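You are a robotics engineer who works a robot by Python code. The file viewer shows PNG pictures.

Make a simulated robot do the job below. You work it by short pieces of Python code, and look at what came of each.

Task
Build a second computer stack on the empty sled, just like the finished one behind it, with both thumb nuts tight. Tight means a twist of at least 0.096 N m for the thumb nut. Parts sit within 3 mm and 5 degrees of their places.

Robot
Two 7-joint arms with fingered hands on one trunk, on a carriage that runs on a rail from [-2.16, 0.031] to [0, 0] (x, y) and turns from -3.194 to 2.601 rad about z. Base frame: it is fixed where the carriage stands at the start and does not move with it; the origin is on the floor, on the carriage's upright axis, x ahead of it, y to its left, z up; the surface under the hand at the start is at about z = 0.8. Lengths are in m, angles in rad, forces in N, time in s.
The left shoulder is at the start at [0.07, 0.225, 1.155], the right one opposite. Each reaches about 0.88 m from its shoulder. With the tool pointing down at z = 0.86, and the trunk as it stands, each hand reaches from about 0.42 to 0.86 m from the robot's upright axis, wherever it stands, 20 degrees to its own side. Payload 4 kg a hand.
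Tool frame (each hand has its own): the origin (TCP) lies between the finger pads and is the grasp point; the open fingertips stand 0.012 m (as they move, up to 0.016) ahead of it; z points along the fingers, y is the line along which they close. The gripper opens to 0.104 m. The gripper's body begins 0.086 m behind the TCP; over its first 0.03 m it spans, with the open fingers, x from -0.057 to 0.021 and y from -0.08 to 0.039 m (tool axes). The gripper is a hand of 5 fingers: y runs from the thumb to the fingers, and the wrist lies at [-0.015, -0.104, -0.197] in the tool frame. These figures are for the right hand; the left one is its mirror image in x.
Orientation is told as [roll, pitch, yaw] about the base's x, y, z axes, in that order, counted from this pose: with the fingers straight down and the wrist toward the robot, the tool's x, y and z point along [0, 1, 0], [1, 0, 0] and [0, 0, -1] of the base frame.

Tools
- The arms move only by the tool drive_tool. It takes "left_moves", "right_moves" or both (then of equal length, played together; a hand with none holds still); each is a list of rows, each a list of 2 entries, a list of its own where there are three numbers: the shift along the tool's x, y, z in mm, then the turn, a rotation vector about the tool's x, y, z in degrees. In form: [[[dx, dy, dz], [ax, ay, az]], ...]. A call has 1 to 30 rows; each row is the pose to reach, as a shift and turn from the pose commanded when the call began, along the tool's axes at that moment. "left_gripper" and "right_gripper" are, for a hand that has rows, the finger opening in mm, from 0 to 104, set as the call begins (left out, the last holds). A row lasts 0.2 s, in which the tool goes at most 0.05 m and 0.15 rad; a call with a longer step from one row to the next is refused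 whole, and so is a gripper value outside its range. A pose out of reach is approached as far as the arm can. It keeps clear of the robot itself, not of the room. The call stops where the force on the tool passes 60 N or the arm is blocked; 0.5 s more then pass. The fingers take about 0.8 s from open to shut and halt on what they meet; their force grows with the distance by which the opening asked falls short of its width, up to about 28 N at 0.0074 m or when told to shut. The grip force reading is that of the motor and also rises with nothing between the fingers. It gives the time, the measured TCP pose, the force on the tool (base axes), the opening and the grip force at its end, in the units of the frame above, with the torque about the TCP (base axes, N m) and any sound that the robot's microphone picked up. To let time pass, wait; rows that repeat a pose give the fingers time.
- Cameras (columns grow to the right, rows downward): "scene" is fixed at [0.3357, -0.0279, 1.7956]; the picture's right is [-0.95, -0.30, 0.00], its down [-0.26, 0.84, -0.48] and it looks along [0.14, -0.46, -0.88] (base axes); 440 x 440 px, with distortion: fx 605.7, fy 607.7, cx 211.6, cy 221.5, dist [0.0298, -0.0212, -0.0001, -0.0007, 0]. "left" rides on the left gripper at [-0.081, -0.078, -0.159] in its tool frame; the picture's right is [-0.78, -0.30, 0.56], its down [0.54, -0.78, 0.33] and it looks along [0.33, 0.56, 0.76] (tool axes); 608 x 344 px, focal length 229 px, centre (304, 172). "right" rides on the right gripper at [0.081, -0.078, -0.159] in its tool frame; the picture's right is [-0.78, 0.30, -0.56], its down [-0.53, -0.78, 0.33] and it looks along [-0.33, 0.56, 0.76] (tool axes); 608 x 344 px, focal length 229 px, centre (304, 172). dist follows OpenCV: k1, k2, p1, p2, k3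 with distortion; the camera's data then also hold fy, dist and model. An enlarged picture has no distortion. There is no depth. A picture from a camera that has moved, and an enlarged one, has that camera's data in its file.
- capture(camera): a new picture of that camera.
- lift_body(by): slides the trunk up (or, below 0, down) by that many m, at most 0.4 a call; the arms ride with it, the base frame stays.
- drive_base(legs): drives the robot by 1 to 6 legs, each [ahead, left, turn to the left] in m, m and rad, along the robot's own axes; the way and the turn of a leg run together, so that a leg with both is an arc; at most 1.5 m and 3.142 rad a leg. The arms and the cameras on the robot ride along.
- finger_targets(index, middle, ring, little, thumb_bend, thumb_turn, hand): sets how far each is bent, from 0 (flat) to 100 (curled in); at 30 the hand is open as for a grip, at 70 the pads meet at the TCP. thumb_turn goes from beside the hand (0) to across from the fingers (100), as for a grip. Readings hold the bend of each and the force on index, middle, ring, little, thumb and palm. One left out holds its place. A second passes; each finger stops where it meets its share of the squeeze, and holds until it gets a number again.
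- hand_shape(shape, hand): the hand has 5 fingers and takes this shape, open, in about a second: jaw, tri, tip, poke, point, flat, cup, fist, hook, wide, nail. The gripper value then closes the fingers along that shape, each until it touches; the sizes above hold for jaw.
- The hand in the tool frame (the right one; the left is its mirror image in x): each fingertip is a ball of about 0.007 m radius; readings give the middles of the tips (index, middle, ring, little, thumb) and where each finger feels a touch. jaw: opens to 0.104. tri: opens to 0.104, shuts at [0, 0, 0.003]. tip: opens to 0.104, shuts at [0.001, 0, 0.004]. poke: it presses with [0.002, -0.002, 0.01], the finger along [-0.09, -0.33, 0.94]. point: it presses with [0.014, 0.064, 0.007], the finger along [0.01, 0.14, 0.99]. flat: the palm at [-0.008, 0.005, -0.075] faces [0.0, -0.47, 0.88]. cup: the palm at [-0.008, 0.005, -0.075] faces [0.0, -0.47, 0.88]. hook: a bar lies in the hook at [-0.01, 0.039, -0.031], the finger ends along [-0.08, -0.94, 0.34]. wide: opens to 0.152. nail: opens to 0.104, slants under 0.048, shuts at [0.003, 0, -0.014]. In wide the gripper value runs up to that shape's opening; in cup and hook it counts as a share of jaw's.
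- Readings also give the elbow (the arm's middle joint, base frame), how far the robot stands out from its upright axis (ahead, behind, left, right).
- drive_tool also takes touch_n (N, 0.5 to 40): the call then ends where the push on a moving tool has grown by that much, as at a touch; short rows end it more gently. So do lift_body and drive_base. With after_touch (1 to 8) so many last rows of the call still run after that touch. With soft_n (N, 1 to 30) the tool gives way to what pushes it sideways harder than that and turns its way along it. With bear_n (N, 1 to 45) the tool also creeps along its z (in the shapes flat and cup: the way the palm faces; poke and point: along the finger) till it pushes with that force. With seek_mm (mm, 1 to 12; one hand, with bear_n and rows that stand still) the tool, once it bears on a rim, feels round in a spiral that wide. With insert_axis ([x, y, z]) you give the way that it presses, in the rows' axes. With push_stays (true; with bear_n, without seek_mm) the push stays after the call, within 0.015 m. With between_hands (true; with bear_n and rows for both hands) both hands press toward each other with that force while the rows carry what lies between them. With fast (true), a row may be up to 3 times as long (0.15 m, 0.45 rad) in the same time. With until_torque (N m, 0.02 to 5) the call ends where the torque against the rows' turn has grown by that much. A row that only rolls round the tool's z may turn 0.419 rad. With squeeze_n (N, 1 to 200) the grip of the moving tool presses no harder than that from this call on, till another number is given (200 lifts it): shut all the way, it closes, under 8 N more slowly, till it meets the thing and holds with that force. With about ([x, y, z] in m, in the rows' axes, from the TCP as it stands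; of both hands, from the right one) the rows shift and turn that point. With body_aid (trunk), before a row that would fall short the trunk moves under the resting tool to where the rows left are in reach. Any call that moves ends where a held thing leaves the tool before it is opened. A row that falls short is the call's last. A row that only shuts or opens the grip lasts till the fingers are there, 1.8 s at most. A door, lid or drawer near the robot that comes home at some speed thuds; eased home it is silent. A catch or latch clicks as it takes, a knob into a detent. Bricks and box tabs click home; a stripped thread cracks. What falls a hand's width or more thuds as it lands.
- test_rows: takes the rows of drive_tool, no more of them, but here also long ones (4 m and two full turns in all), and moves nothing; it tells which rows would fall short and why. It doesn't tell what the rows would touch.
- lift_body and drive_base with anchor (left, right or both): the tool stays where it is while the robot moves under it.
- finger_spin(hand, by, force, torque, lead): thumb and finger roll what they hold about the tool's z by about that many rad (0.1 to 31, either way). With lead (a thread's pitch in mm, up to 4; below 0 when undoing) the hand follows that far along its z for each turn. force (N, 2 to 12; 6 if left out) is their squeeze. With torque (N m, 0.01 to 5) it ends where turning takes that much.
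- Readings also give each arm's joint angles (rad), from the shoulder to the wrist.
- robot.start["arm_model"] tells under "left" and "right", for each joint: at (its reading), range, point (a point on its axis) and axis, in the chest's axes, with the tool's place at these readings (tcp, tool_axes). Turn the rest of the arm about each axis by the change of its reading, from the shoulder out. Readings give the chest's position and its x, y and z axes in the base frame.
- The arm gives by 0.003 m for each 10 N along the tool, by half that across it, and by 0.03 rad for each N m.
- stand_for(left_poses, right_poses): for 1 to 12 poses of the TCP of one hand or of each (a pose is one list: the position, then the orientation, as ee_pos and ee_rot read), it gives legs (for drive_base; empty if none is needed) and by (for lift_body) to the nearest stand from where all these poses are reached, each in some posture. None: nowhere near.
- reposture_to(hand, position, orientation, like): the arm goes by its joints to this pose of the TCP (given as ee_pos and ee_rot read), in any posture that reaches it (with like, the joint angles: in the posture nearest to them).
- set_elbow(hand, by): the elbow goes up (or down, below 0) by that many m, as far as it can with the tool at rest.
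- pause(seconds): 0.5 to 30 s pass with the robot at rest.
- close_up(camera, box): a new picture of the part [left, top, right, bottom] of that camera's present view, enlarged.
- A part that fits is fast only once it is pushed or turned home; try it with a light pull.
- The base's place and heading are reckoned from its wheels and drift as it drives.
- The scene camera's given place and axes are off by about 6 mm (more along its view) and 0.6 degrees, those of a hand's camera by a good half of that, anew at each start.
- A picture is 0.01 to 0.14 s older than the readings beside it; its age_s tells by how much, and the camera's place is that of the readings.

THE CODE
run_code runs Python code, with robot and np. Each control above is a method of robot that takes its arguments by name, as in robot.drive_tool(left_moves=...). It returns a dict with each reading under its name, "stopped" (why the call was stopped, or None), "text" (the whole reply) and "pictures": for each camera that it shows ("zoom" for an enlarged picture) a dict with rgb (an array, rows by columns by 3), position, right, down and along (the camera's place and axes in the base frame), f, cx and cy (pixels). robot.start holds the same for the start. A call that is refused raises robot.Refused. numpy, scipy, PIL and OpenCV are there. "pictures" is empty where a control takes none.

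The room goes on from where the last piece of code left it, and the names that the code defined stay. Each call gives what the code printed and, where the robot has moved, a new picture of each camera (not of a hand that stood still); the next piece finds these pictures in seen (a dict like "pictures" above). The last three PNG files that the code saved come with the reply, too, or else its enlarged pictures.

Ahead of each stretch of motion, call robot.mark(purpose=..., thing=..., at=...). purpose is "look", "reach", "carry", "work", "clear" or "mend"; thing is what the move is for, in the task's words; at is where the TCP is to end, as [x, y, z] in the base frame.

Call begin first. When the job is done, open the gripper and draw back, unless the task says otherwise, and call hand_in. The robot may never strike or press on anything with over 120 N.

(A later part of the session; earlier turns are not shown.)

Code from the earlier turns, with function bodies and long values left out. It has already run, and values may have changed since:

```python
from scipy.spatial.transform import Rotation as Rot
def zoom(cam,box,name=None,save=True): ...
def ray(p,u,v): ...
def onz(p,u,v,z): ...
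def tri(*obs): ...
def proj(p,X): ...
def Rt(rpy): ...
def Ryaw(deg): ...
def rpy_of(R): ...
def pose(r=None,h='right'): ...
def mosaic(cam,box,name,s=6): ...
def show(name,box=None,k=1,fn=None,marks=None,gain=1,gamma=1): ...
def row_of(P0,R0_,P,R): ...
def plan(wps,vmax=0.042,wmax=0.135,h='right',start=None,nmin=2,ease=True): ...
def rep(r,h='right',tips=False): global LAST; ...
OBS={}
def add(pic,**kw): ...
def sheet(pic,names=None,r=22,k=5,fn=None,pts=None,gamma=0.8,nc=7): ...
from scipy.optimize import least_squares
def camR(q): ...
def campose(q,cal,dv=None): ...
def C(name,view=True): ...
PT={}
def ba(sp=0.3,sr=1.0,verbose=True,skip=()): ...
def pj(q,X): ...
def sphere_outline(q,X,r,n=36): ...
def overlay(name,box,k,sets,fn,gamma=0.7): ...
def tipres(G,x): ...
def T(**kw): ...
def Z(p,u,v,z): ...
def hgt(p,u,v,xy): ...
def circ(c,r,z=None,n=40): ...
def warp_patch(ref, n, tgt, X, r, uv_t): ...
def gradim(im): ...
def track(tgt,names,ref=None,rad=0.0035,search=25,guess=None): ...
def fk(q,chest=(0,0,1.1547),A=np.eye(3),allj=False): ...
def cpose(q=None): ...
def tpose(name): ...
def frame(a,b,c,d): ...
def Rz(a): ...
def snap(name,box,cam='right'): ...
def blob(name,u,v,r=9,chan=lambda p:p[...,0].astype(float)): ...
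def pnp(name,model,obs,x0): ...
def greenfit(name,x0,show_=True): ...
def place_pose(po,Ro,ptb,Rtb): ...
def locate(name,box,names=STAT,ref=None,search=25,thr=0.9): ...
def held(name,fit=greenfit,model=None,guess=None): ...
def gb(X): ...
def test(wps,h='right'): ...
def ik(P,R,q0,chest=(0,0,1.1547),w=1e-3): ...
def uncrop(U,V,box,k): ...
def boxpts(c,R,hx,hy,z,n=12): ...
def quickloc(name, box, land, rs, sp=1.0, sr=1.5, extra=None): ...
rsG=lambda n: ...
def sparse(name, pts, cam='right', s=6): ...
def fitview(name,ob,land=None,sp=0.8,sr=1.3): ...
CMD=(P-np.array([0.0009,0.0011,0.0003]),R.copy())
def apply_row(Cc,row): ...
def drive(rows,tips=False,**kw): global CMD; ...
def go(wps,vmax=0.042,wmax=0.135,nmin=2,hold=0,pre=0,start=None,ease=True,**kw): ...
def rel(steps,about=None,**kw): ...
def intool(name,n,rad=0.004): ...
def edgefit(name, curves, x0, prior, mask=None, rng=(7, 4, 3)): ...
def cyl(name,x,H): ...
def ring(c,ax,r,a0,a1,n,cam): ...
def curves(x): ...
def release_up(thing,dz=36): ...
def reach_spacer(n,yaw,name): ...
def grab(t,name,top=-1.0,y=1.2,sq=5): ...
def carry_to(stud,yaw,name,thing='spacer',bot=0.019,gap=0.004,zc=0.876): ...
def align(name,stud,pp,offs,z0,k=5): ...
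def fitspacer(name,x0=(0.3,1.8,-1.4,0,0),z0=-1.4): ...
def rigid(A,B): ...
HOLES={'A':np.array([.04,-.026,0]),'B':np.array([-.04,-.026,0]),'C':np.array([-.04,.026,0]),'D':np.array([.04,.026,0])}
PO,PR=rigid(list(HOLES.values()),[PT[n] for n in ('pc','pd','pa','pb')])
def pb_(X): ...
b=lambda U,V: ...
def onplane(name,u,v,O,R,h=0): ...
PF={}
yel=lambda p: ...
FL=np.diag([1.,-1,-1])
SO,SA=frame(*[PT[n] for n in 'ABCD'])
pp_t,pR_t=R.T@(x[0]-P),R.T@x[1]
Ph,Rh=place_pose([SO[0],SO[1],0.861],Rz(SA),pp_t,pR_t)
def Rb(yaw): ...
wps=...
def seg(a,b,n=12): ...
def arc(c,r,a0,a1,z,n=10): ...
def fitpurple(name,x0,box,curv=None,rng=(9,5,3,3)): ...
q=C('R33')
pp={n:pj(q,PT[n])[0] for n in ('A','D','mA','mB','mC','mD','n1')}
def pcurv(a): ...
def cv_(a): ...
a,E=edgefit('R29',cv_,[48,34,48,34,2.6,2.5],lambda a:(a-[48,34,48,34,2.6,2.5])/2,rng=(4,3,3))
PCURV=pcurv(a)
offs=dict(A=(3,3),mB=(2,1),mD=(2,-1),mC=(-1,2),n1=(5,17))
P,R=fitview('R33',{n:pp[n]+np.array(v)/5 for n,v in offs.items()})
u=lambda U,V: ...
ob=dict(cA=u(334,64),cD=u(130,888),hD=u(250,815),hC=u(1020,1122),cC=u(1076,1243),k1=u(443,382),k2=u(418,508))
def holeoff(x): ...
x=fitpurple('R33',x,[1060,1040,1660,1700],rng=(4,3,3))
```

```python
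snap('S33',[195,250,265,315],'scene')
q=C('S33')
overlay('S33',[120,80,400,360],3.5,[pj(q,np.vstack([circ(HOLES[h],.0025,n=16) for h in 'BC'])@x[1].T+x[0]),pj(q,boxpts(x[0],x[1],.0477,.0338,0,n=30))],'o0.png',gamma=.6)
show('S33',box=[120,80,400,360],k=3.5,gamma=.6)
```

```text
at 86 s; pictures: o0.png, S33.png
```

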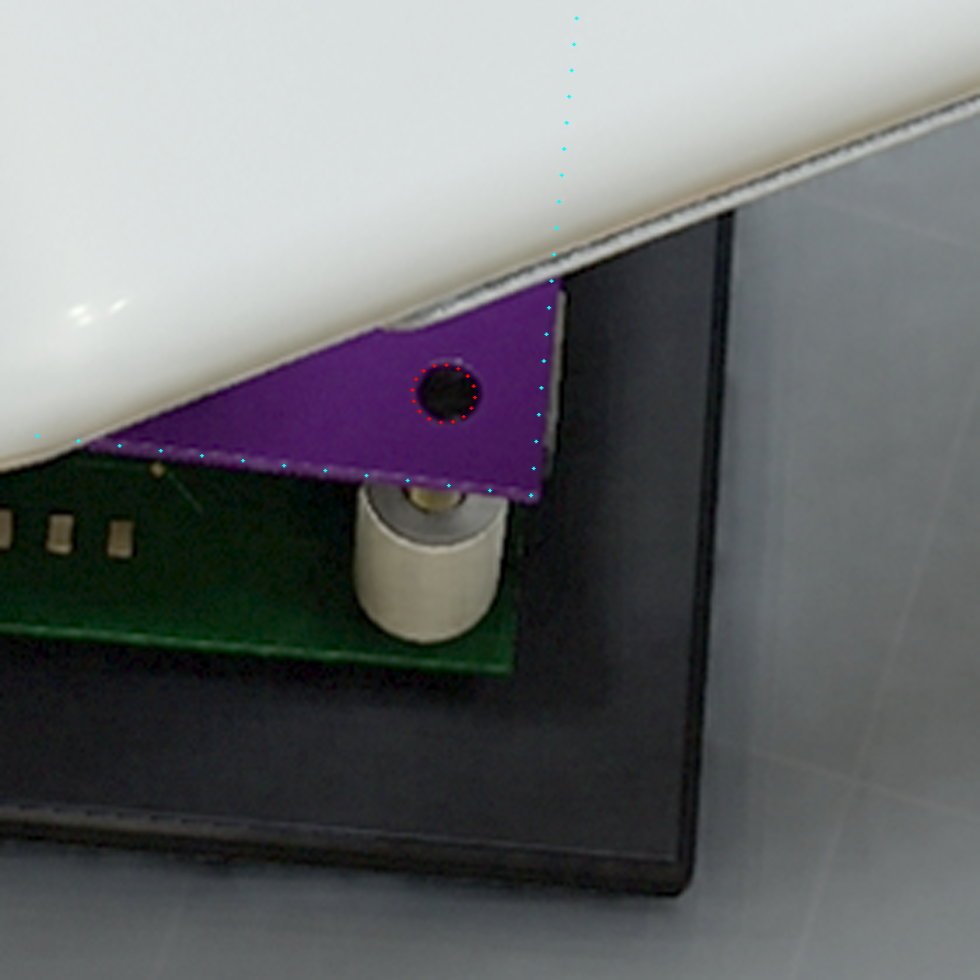

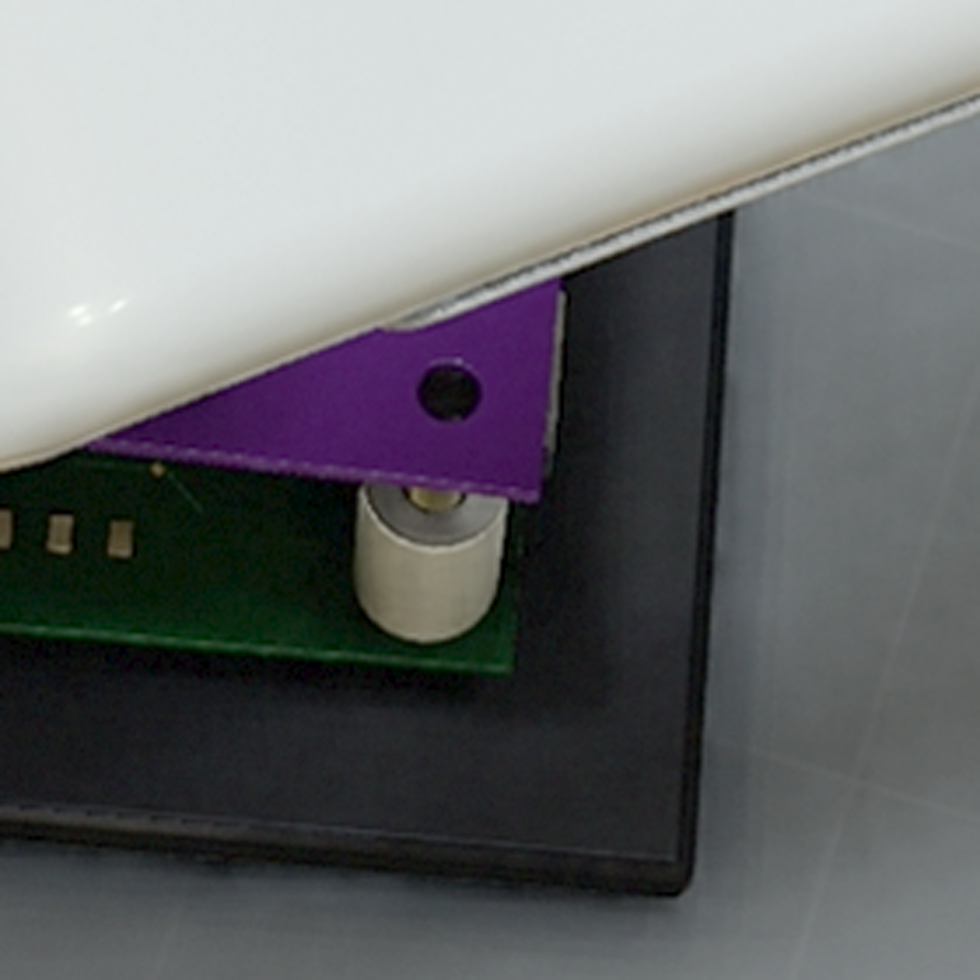

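```python
def pnp2(obs,x0):
    def f(x):
        Rm=Rot.from_rotvec(x[3:]).as_matrix()
        return np.concatenate([w*(pj(C(nm_),np.array([PF[n] for n in ob])@Rm.T+x[:3])-np.array(list(ob.values()))).ravel() for nm_,ob,w in obs])
    s=least_squares(f,np.r_[x0[0],Rot.from_matrix(x0[1]).as_rotvec()],loss='soft_l1',f_scale=1,x_scale=[.001]*3+[.01]*3)
    print('res',f(s.x).round(1));return s.x[:3],Rot.from_rotvec(s.x[3:]).as_matrix()
for n,v in dict(cA=(47.74,-33.7),cB=(-47.73,-33.8),cC=(-47.65,33.8),cD=(47.72,33.72)).items(): PF[n]=np.r_[v,0]*1e-3
x=pnp2([('R33',ob,1),('S33',dict(hC=uncrop(450,391,[120,80],3.5),cC=uncrop(538,494,[120,80],3.5)),2)],x);holeoff(x)
def board_move(x,ztop,lead=0.0,extra=(0,0)):
    # base-frame motion that takes the board from pose x to its place over the studs, leading the creep
    tgtR=Rz(SA);tgt=np.array([SO[0]+extra[0]*1e-3,SO[1]+extra[1]*1e-3,ztop])
    L=Rot.from_rotvec(np.radians(Rz(SA)@[0,lead,lead])).as_matrix();blk=tgt+tgtR@[.04,0,.008]
    tgt=blk+L@(tgt-blk);tgtR=L@tgtR
    Q=tgtR@x[1].T
    P,R=CMD
    return tgt+Q@(P-x[0]),Q@R
Pn,Rn=board_move(x,0.8488,lead=0.4);print((Pn-CMD[0])*1e3)
r=go([(Pn,Rn)],vmax=0.007,nmin=3,tips=True)
snap('R34',[225,165,375,300]);snap('S34',[195,250,265,315],'scene')
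show('R34',k=1.4,gamma=.6);show('S34',box=[120,80,400,360],k=3.5,gamma=.6)
```

```text
res [ 1.7  0.1  2.   0.7 -0.  -0.1  0.1 -0.6  0.   0.  -1.2 -0.1 -0.8 -0.3  0.2  0.8 -0.5 -0.1]
board [ 0.4533 -0.4434  0.8602] [ 0.47 -1.9  -1.42]
{'A': [-1.49, 0.05, 21.9], 'B': [-1.97, 2.0, 13.45], 'C': [-0.77, 2.34, 19.62], 'D': [-0.3, 0.39, 16.54]}
[  1.2984  -0.0434 -12.7419]
3 rows t 87.3 stop: None | P [ 0.4912 -0.433   0.8598] rpy [ -2.86  -1.89 -84.28] F [-0.3, 0.9, -0.7] T [-0.03, -0.02, -0.01] gap 0.0134 grip 11.4 ff [8.4, 2.0, 0.1, 0.0, 9.9, 0.0]
[[  8.2  17.    4.6]
 [ -9.1  10.9   4.8]
 [-25.3  -4.2 -64.5]
 [-36.8  -5.4 -70. ]
 [  0.5 -12.2   3.5]] [62.0, 67.0, 100.0, 100.0, 65.0, 100.0]
right_touch [[0.0078, 0.0136, 0.0042], [-0.0039, 0.0126, 0.0026], None, None, [0.0015, -0.0089, 0.0027]]
   err [-0.7 -0.8 -1.6] [0.16 0.04 0.04]   cam-TCP [ 492.6 -434.5  859.7] [ -2.87  -1.85 -84.3 ]
at 87 s; pictures: scene, right, R34.png, S34.png
```

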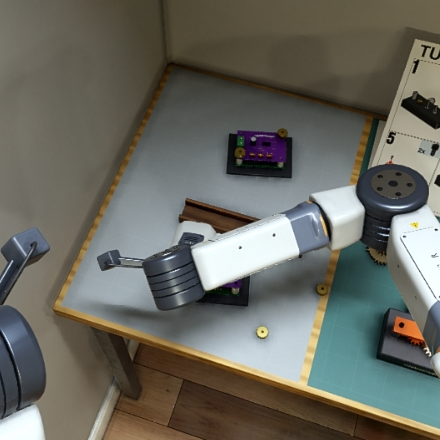

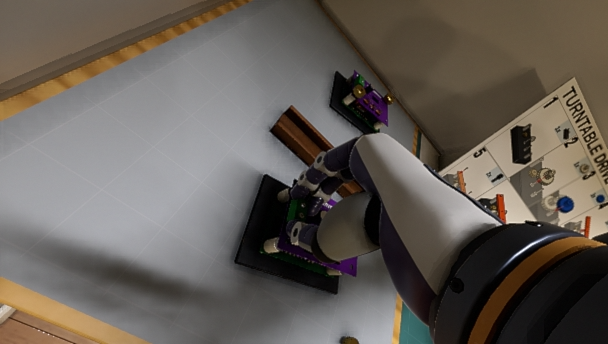

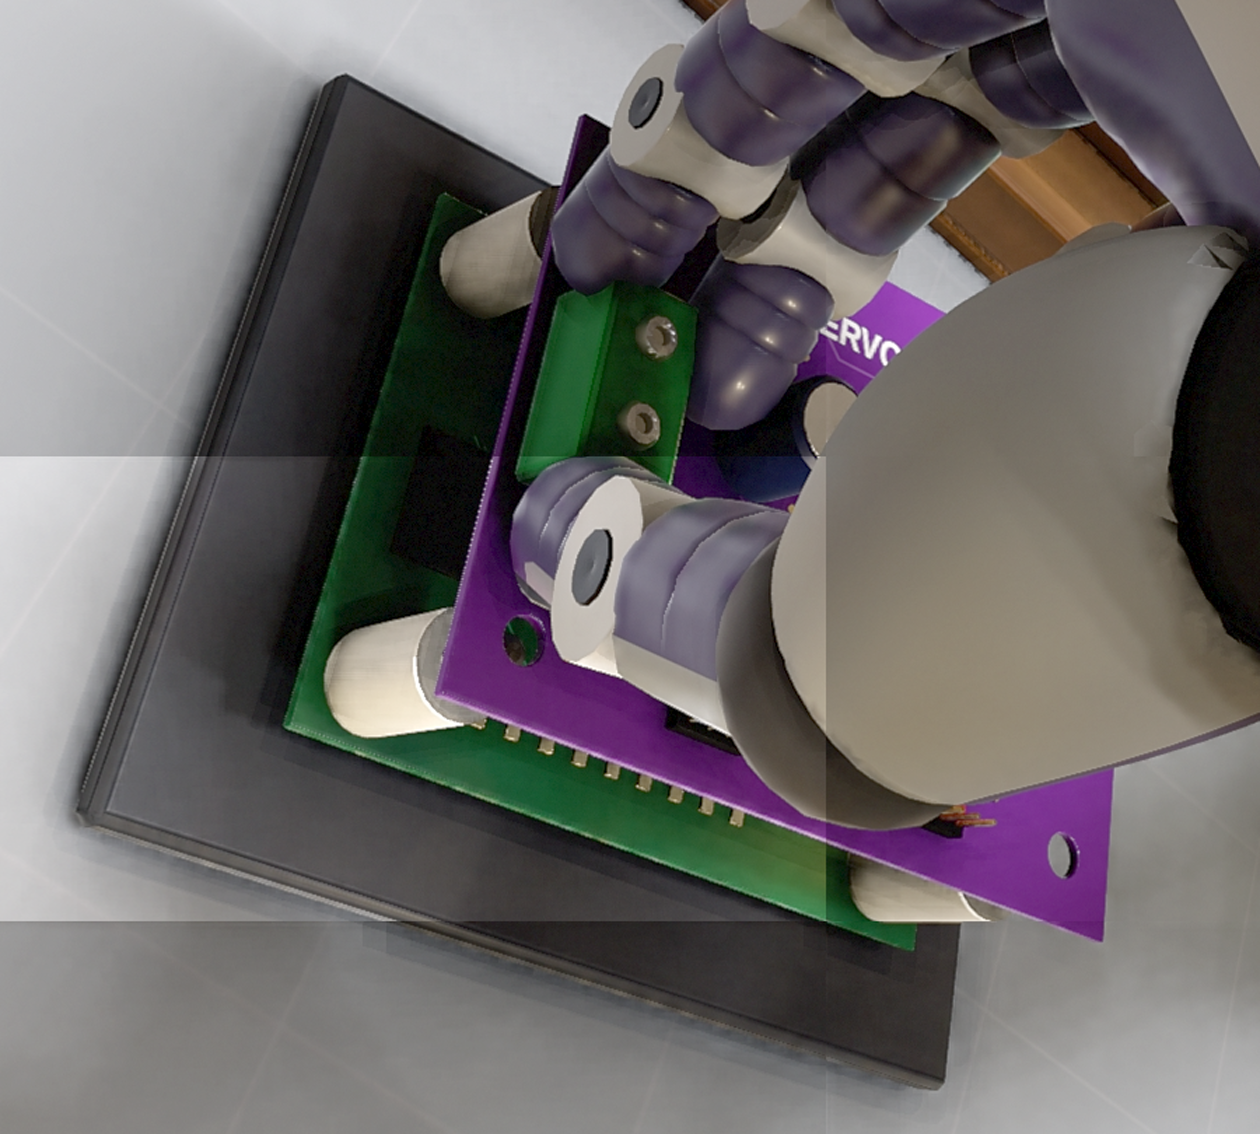

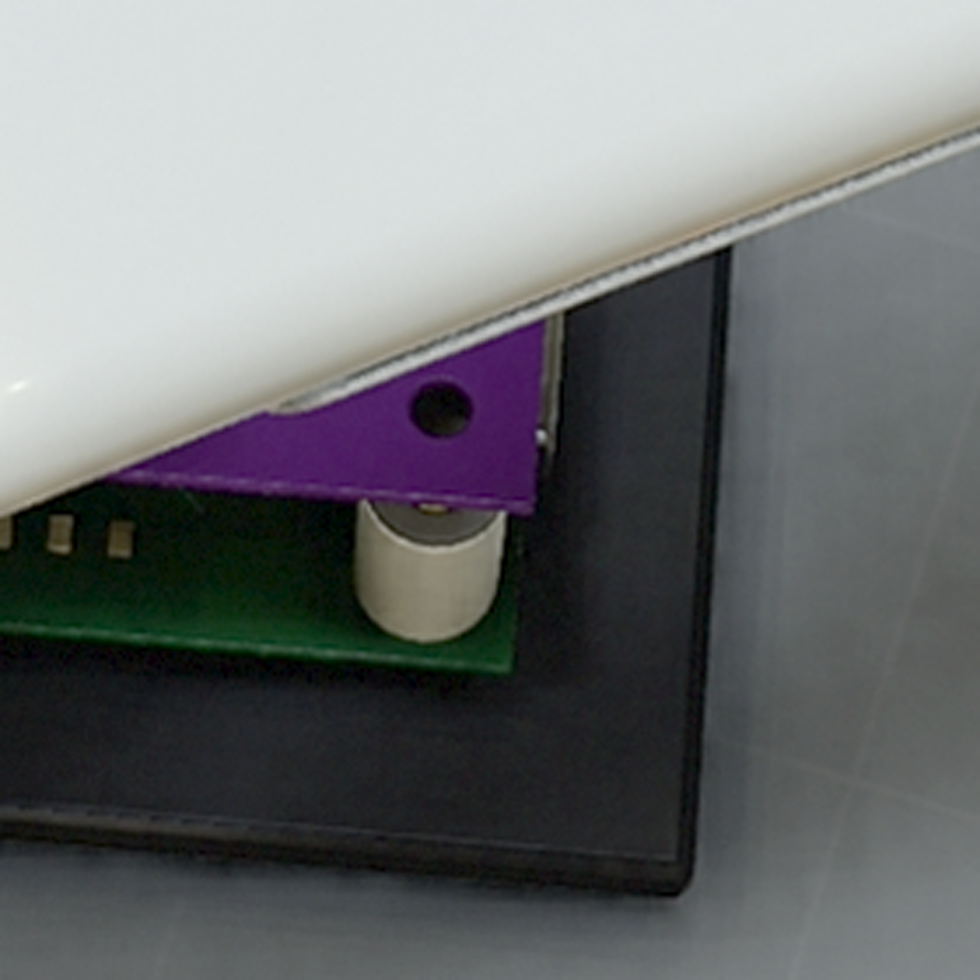

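```python
for n,(U,V,z) in dict(e1=(762,800,.8078),e2=(637,1181,.8075),e3=(1092,1304,.804),e4=(738,1132,.8163),e5=(1073,1236,.8158),e6=(816,859,.8165),r1=(872,491,.8215),r2=(779,607,.8015)).items():
    uv=uncrop(U,V,[0,0],.75);OBS.setdefault('R33',{})[n]=uv;PT[n]=Z('R33',*uv,z)
OBS['R33'].update({n:pp[n]+np.array(v)/5 for n,v in offs.items()})
LM=['e1','e2','e3','e4','e5','e6','r1','r2','mB','mC','mD']
def purple_now(name,sname,guess):
    sparse(name,[PT[n] for n in LM]+[guess[0]+guess[1]@PF[n] for n in ('cA','hD','hC','k1')])
    o=track(name,LM,ref='R33',rad=0.003,search=16)
    return fitview(name,o)
P,R=purple_now('R34f','S34',x)
off=np.array([225*6,165*6])
u=lambda U,V:uncrop(U,V,[0,0],1.4)+off
ob=dict(cA=u(584,114),cD=u(440,691),hD=u(524,641),hC=u(1064,855),cC=u(1103,939),k1=u(659,338),k2=u(641,424))
x=pnp2([('R34f',ob,1),('S34',dict(hC=uncrop(441,408,[120,80],3.5),cC=uncrop(531,511,[120,80],3.5)),2)],x);holeoff(x)
q=C('R34f')
overlay('R34f',[1620,1380,1820,1540],5,[pj(q,circ(HOLES['D'],.0025,n=20)@x[1].T+x[0]),pj(q,circ(PT['D'],.0011,n=14))],'o0.png',gamma=.45)
```

```text
e1 0.97 R33 [1592.  1045.7] d [-2.6  0.2]
e2 0.99 R33 [1410.3 1572.5] d [-2.3 -1.1]
e3 1.00 R33 [2023.  1764.1] d [-0.8 -2. ]
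e4 0.91 R33 [1555.  1506.9] d [-1.8 -1.4]
e5 0.87 R33 [2002.2 1668.7] d [-2.5 -1.2]
e6 0.85 R33 [1665.3 1130.7] d [-3.9  0.6]
r1 0.99 R33 [1751.2  631.4] d [-2.   1.5]
r2 0.99 R33 [1618.8  783.9] d [-1.5  1.5]
mB 0.97 R33 [2347.8  586.3] d [-2.5  1.3]
mC 0.98 R33 [2317.1  723.6] d [-3.3  1.2]
mD 0.99 R33 [2170.9  538.7] d [-2.1  1.5]
R34f 11 landmarks, view [-0.24  0.34  0.73 -0.73 -0.68  0.15] rms 0.63 {'e3': [-1.7, 0.7], 'e6': [1.7, -0.5]}
res [ 0.9  0.   1.6  1.  -0.2 -0.6 -0.3 -0.  -0.3  1.2 -1.1 -1.  -0.4  0.4  0.4  0.3 -0.3 -3.1]
board [ 0.4549 -0.4453  0.8476] [0.02 0.43 0.16]
{'A': [0.61, -0.65, 7.86], 'B': [0.54, -0.87, 2.65], 'C': [0.35, -0.81, 8.42], 'D': [0.41, -0.59, 2.1]}
at 87 s; pictures: o0.png
```

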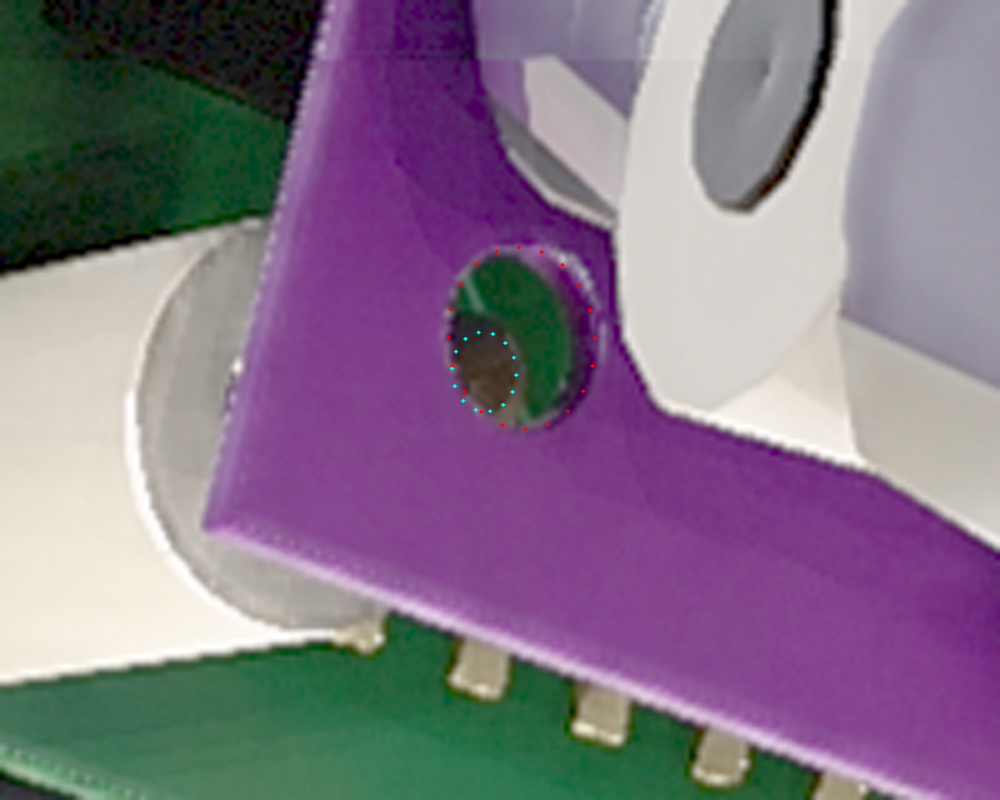

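```python
r=rel([((-0.1,0.4,-z),(0,0,0.03*z)) for z in (1.2,2.4,3.6,5,6.4,7.8)],touch_n=3,tips=True)
P,R=purple_now('R35','S35',(x[0]-[0,0,.007],x[1]));snap('S35',[195,250,265,315],'scene')
show('R35',box=[1350,990,2250,1800],k=1.4,gamma=.6);show('S35',box=[120,80,400,360],k=3.5,gamma=.6)
```

```text
6 rows t 89.1 stop: None | P [ 0.4923 -0.431   0.854 ] rpy [ -2.75  -1.89 -84.28] F [0.1, 0.6, 0.0] T [-0.05, 0.01, -0.06] gap 0.0135 grip 10.7 ff [8.3, 2.0, 0.0, 0.0, 9.1, 0.0]
[[  8.2  17.    4.6]
 [ -9.1  10.9   4.8]
 [-25.3  -4.2 -64.5]
 [-36.8  -5.4 -70. ]
 [  0.5 -12.2   3.5]] [62.0, 67.0, 100.0, 100.0, 65.0, 100.0]
right_touch [[0.0077, 0.0131, 0.0051], [-0.0037, 0.0119, 0.0027], None, None, [0.0007, -0.0077, 0.0034]]
   err [0.3 1.1 1. ] [ 0.06 -0.07 -0.26]   cam-TCP [ 493.3 -432.3  854.2] [ -2.79  -1.93 -84.36]
e1 0.99 R33 [1615.5 1033.4] d [-1.3  3.1]
e2 0.80 R33 [1428.2 1556.5] d [-11.1  -4.4]
e3 0.99 R33 [2052.4 1762. ] d [1.6 4.7]
e4 0.92 R33 [1581.4 1499.9] d [-2.6  4.9]
e5 0.84 R33 [2031.2 1665. ] d [-1.   5.1]
e6 0.66 R33 [1690.  1118.5] d [-2.9  3.5]
r1 0.99 R33 [1772.3  615.3] d [-0.2  1.7]
r2 0.99 R33 [1639.2  768.9] d [-0.4  1.9]
mB 0.96 R33 [2368.4  573.6] d [2. 1.]
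mC 0.97 R33 [2338.2  712.2] d [0.7 1.9]
mD 0.97 R33 [2192.4  523.7] d [1.6 0.8]
R35 11 landmarks, view [-0.42 -0.9   0.02  0.95 -0.94  1.37] rms 2.60 {'e2': [7.5, 9.0], 'e3': [-2.4, 0.4]}
at 89 s; pictures: scene, right, R35.png, S35.png
```

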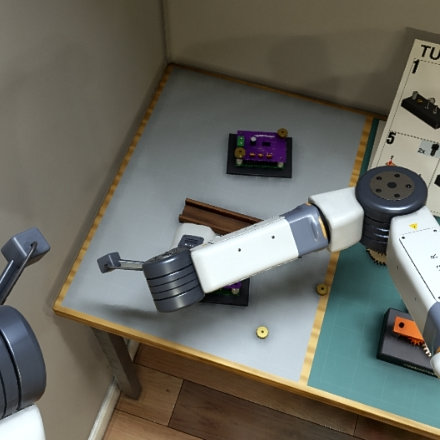

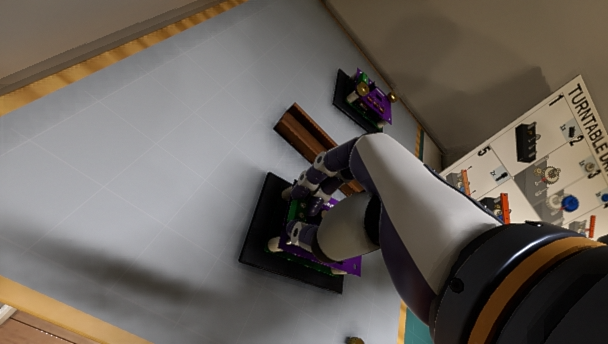

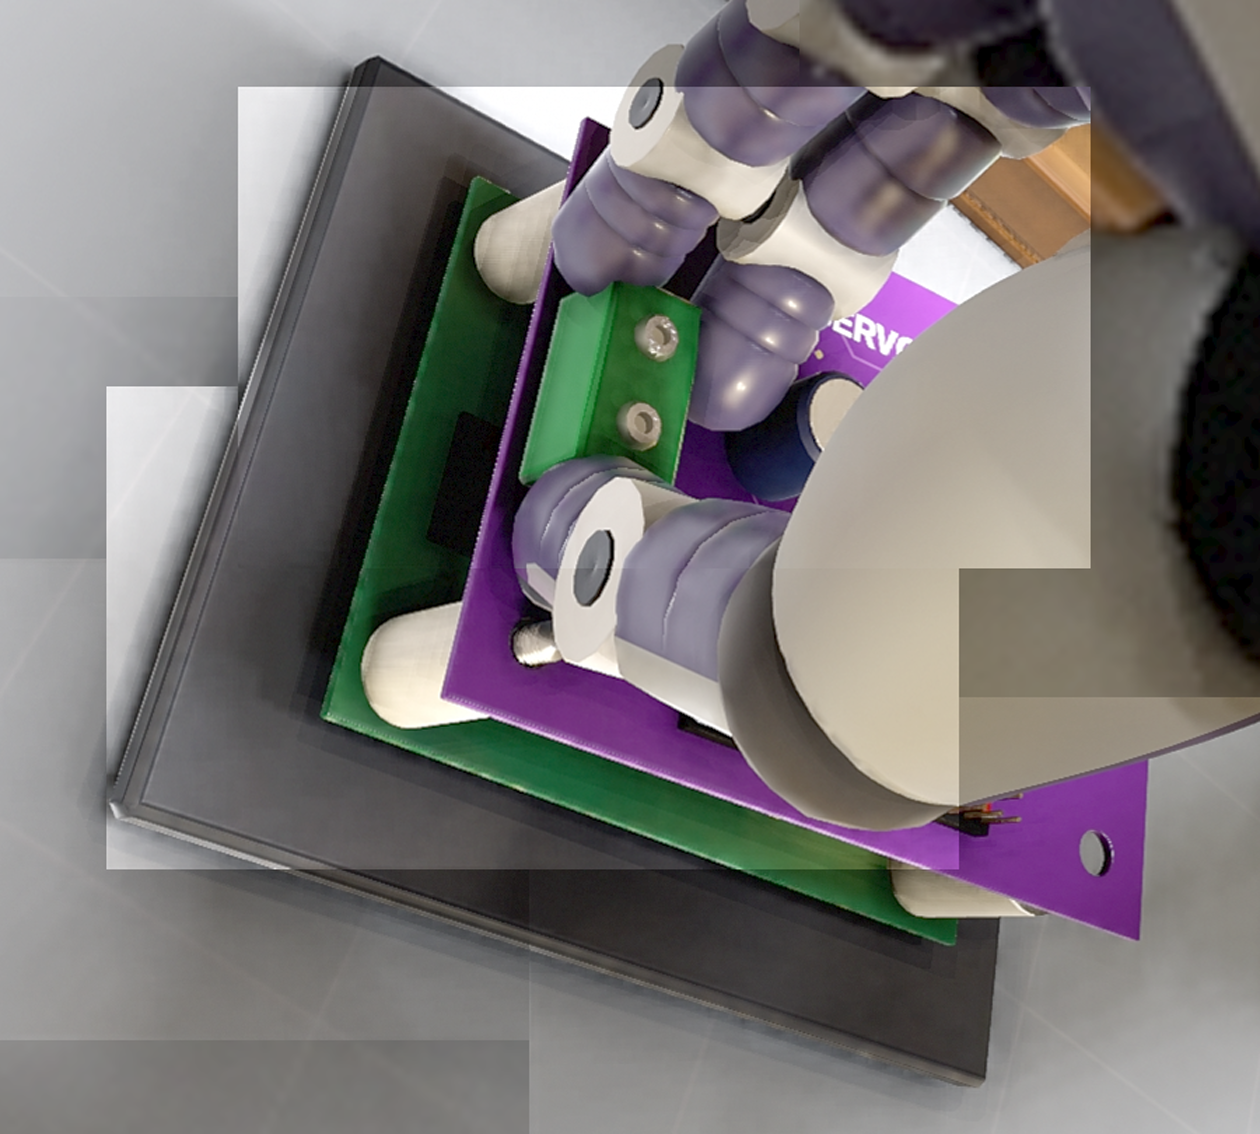

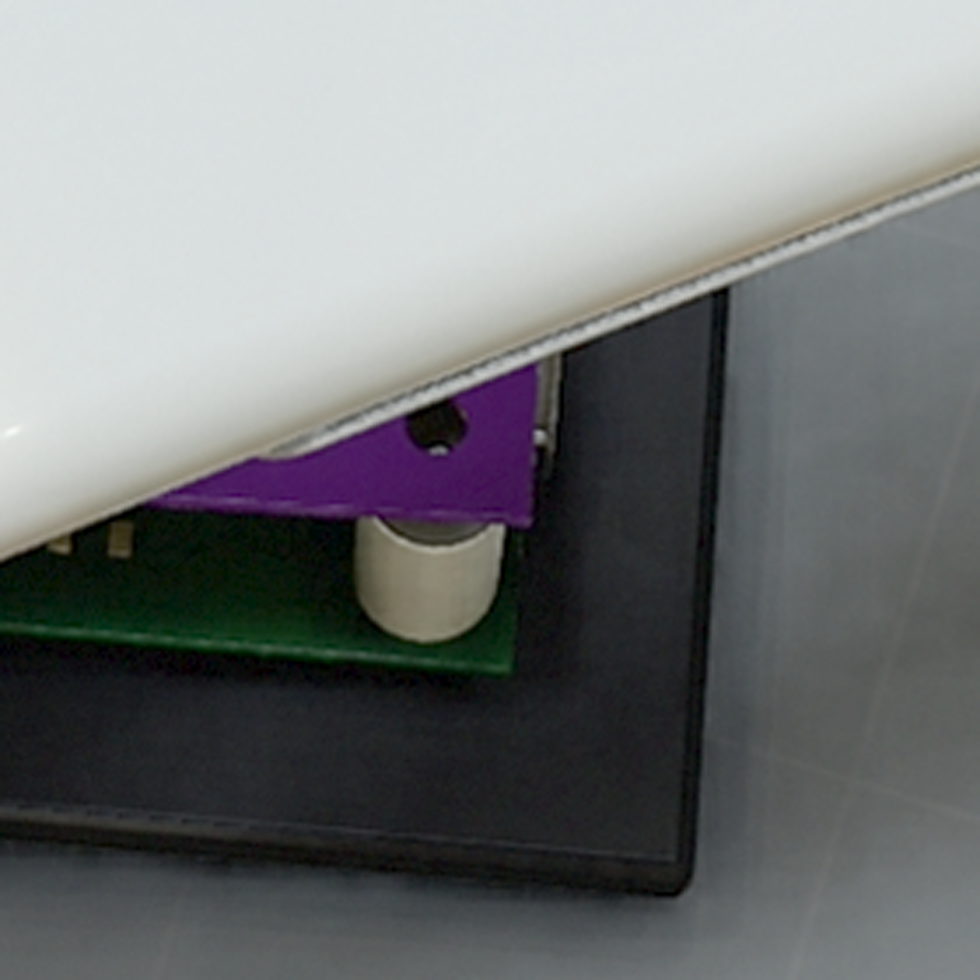

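```python
ob=dict(cA=u(587,116),cD=u(445,694),hD=u(531,644),hC=u(1096,853),cC=u(1140,938),k1=u(659,338),k2=u(642,425),v6=u(819,354))
x=pnp2([('R35',ob,1),('S35',dict(hC=uncrop(437,425,[120,80],3.5),cC=uncrop(531,521,[120,80],3.5)),2)],x);holeoff(x)
print('plug centre top z',x[0]+x[1]@[.004,-.026,0], x[0]+x[1]@[-.019,-.026,0], x[0]+x[1]@[.027,-.026,0])
# plug size from the resting pictures
show('S31',box=[110,280,300,410],k=5,gamma=.45,fn='a.png')
show('S0',box=[110,590,300,730],k=5,gamma=.45,fn='b.png')
show('R4',box=[300,380,640,860],k=2,gamma=.45,fn='c.png')
```

```text
res [ 1.5  0.6  1.8  1.4 -0.3 -0.8  0.2 -0.4 -1.   0.7 -0.5 -0.7 -0.5  0.2  0.   0.2  0.7 -0.  -2.  -0.7]
board [ 0.4549 -0.4445  0.8436] [-0.33  3.52  0.41]
{'A': [0.64, 0.32, 1.85], 'B': [0.8, -0.21, 0.95], 'C': [0.36, -0.21, 6.4], 'D': [0.2, 0.33, -4.24]}
plug centre top z [ 0.4645 -0.469   0.8435] [ 0.4422 -0.474   0.8449] [ 0.4869 -0.4639  0.8421]
at 89 s; pictures: a.png, b.png, c.png
```

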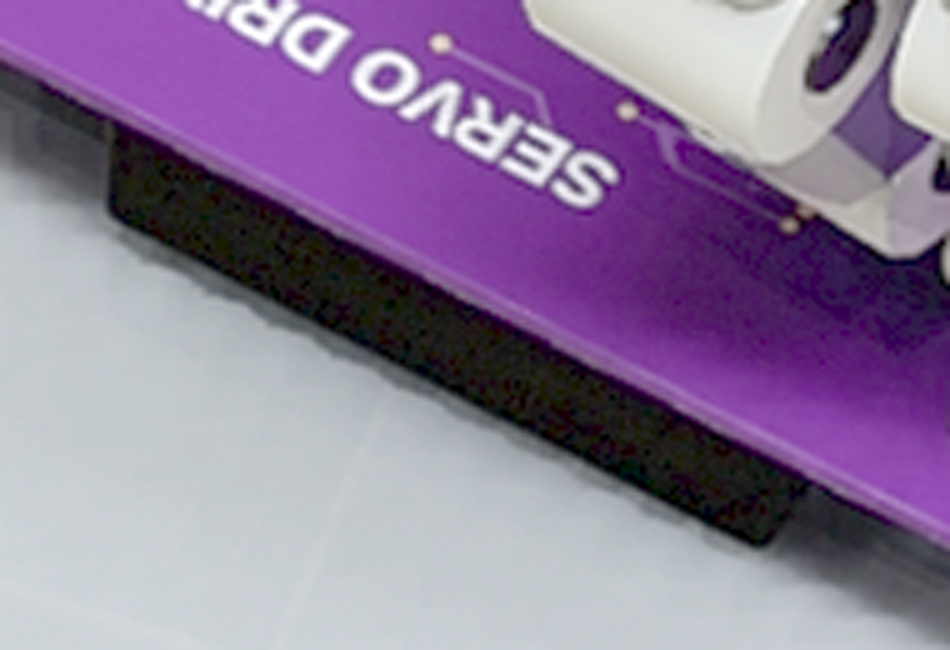

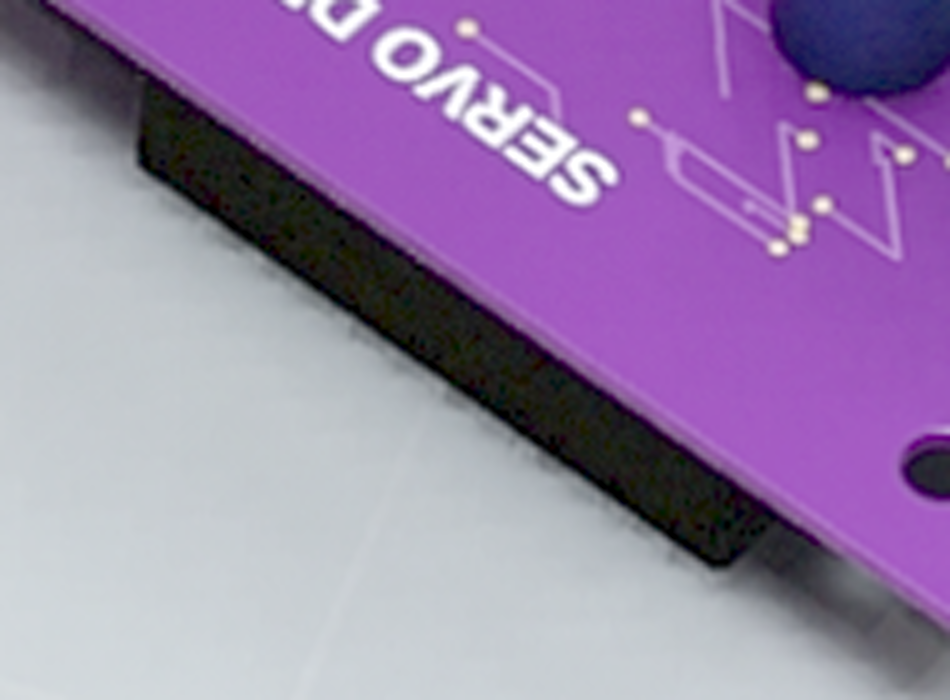

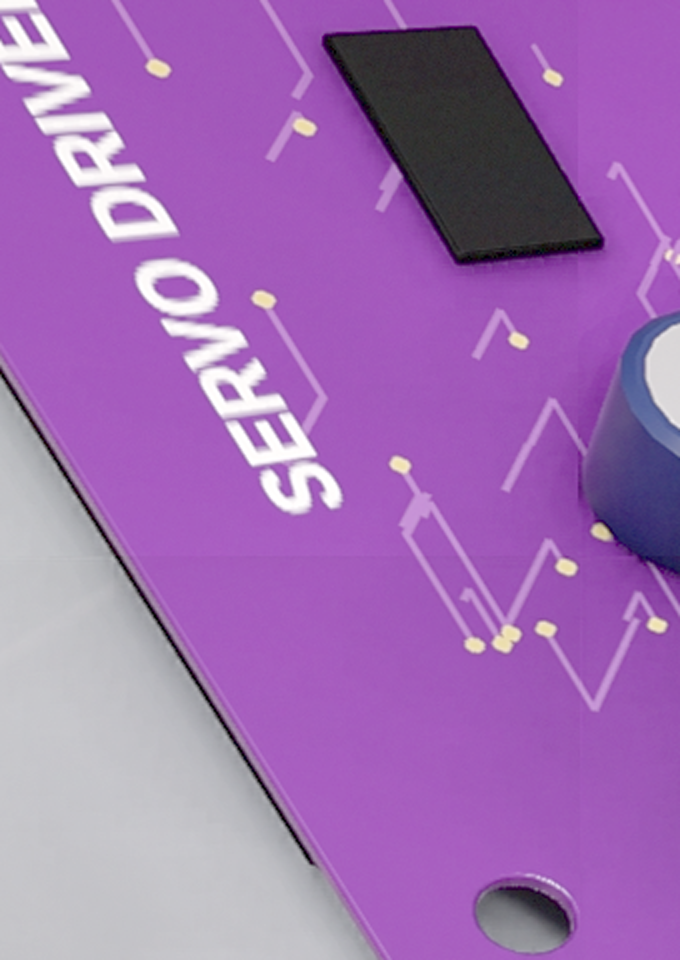

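```python
print('plug',pb_(T(S0=uncrop(139,163,[110,590],5),R7=uncrop(226,372,[80,440],1.3))),pb_(T(S0=uncrop(722,571,[110,590],5),R7=uncrop(451,709,[80,440],1.3))))
def sb(X): return (Rz(SA).T@(np.array(X[0])*1e-3-np.r_[SO[:2],0])*1e3).round(1),X[1]
show('R7',box=[1250,1080,1570,1300],k=3.5,gamma=.35,fn='a.png')
show('S29',box=[120,90,320,170],k=6,gamma=.45,fn='b.png')
show('R29',box=[0,0,100,100],k=1,fn='c.png')
q=C('S29')
o_=np.r_[SO[:2],0]
overlay('S29',[120,90,320,170],6,[pj(q,boxpts(o_+Rz(SA)@[.0046,-.026,0],Rz(SA),.025,.005,0.8255,n=20)),pj(q,boxpts(o_+Rz(SA)@[.0046,-.026,0],Rz(SA),.0235,.0035,0.8255,n=20))],'c.png',gamma=.4)
```

```text
plug (array([-17.5, -29.5, -18.1]), [0.04, 0.04]) (array([ 27.4, -29.2, -18.4]), [0.08, 0.08])
at 89 s; pictures: a.png, b.png, c.png
```

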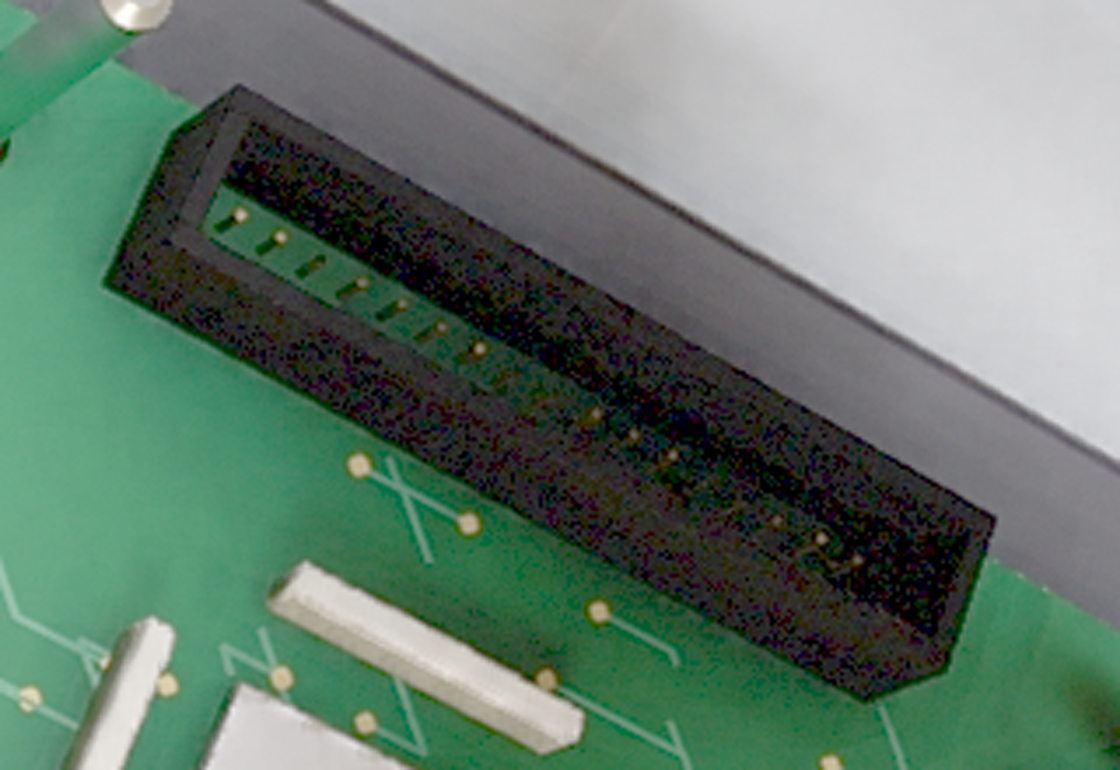

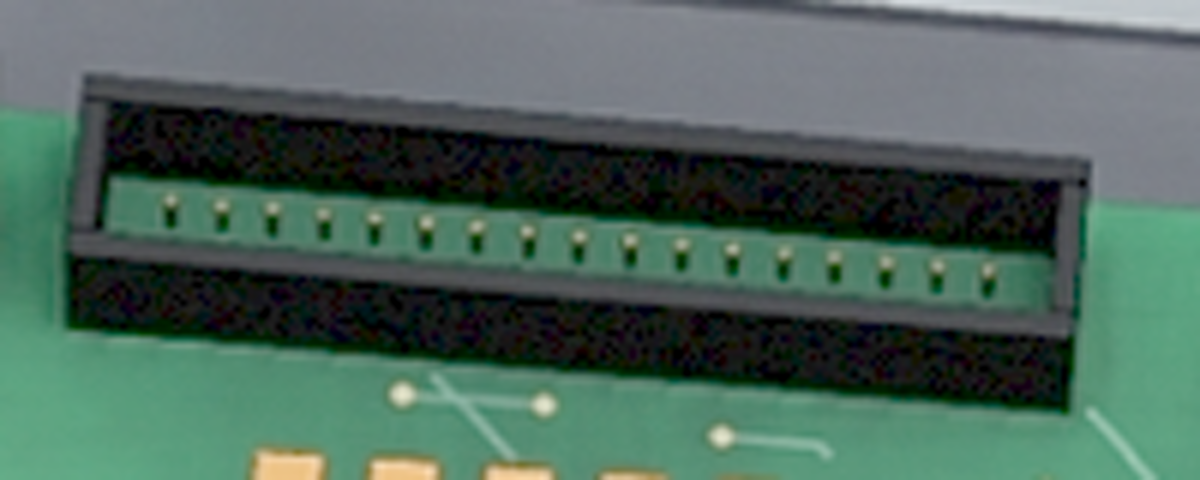

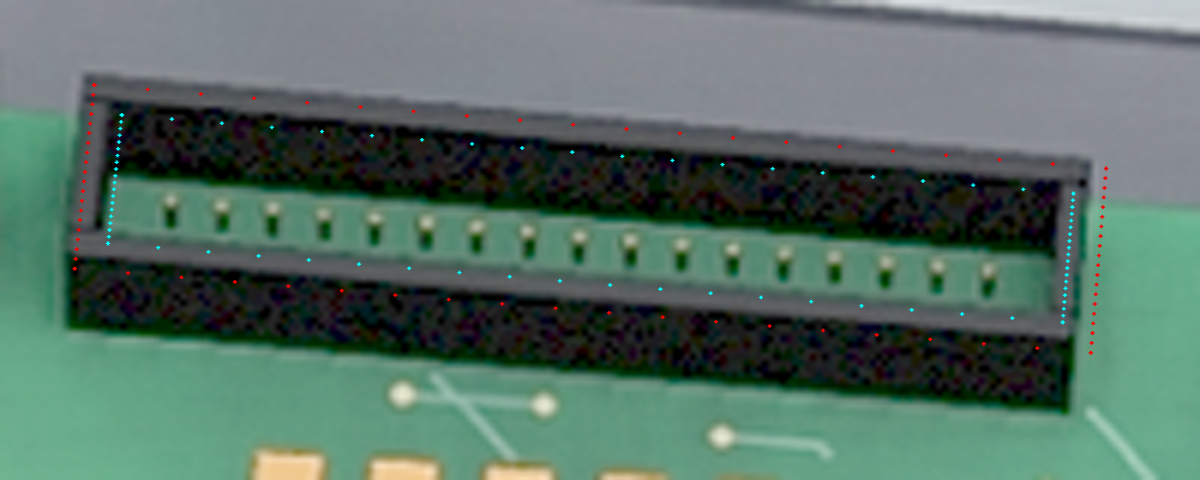

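```python
ay=Rz(SA)@[0,1,0]
def st_(d,pitch,yaw): return (d,tuple(ay*pitch+[0,0,yaw]))
Bp=x[0]+x[1]@HOLES['B']
steps=[st_((-0.3,-0.2,0),-1.3,-0.2),st_((-0.5,-0.3,-0.6),-2.7,-0.35),st_((-0.5,-0.3,-1.6),-3.8,-0.35),st_((-0.5,-0.3,-2.8),-3.8,-0.35),st_((-0.4,-0.3,-4),-3.8,-0.35),st_((-0.3,-0.3,-5.2),-3.8,-0.35)]
r=rel(steps,about=Bp,touch_n=3,tips=True)
P,R=purple_now('R36','S36',(x[0]-[0,0,.002],Rz(SA)));snap('S36',[195,250,265,315],'scene')
show('R36',box=[1350,990,2250,1800],k=1.4,gamma=.6);show('S36',box=[120,80,400,360],k=3.5,gamma=.6)
```

```text
6 rows t 90.6 stop: None | P [ 0.4909 -0.434   0.8543] rpy [  0.69  -1.66 -84.51] F [-0.3, 2.5, 1.1] T [0.03, 0.04, 0.02] gap 0.0136 grip 11.0 ff [7.5, 2.3, 0.1, 0.0, 10.9, 0.0]
[[  7.8  16.    4. ]
 [ -8.6  10.5   3.4]
 [-25.3  -4.2 -64.5]
 [-36.8  -5.4 -70. ]
 [ -1.1 -13.7   2.4]] [63.0, 68.0, 100.0, 100.0, 65.0, 100.0]
right_touch [[0.0084, 0.0123, 0.0046], [-0.0041, 0.0112, 0.0033], None, None, [0.0004, -0.01, 0.0047]]
   err [-0.2 -1.1  1.8] [-0.1   0.3   0.13]   cam-TCP [ 492.3 -435.1  855.7] [  0.63  -1.6  -84.48]
e1 1.00 R33 [1610.8 1049.9] d [-0.9 -0.7]
e2 0.98 R33 [1433.7 1582.6] d [-0.8 -0.3]
e3 0.99 R33 [2075.6 1775.8] d [1.4 0. ]
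e4 0.95 R33 [1577.6 1513.9] d [-0.6 -1.1]
e5 0.77 R33 [2049.6 1676.3] d [0.7 0. ]
e6 0.78 R33 [1686.5 1131.6] d [-1.  -1.1]
r1 0.99 R33 [1763.2  629.9] d [-0.7 -0.9]
r2 0.99 R33 [1633.7  787.6] d [-1.1 -1.1]
mB 0.96 R33 [2383.9  560.4] d [-0.1 -1.2]
mC 0.98 R33 [2356.7  702. ] d [-0.6 -0.4]
mD 0.99 R33 [2194.   518.8] d [-0.1 -1.4]
R36 11 landmarks, view [-0.42  0.05 -0.36 -0.78 -0.87 -0.14] rms 0.32 {}
at 91 s; pictures: scene, right, R36.png, S36.png
```

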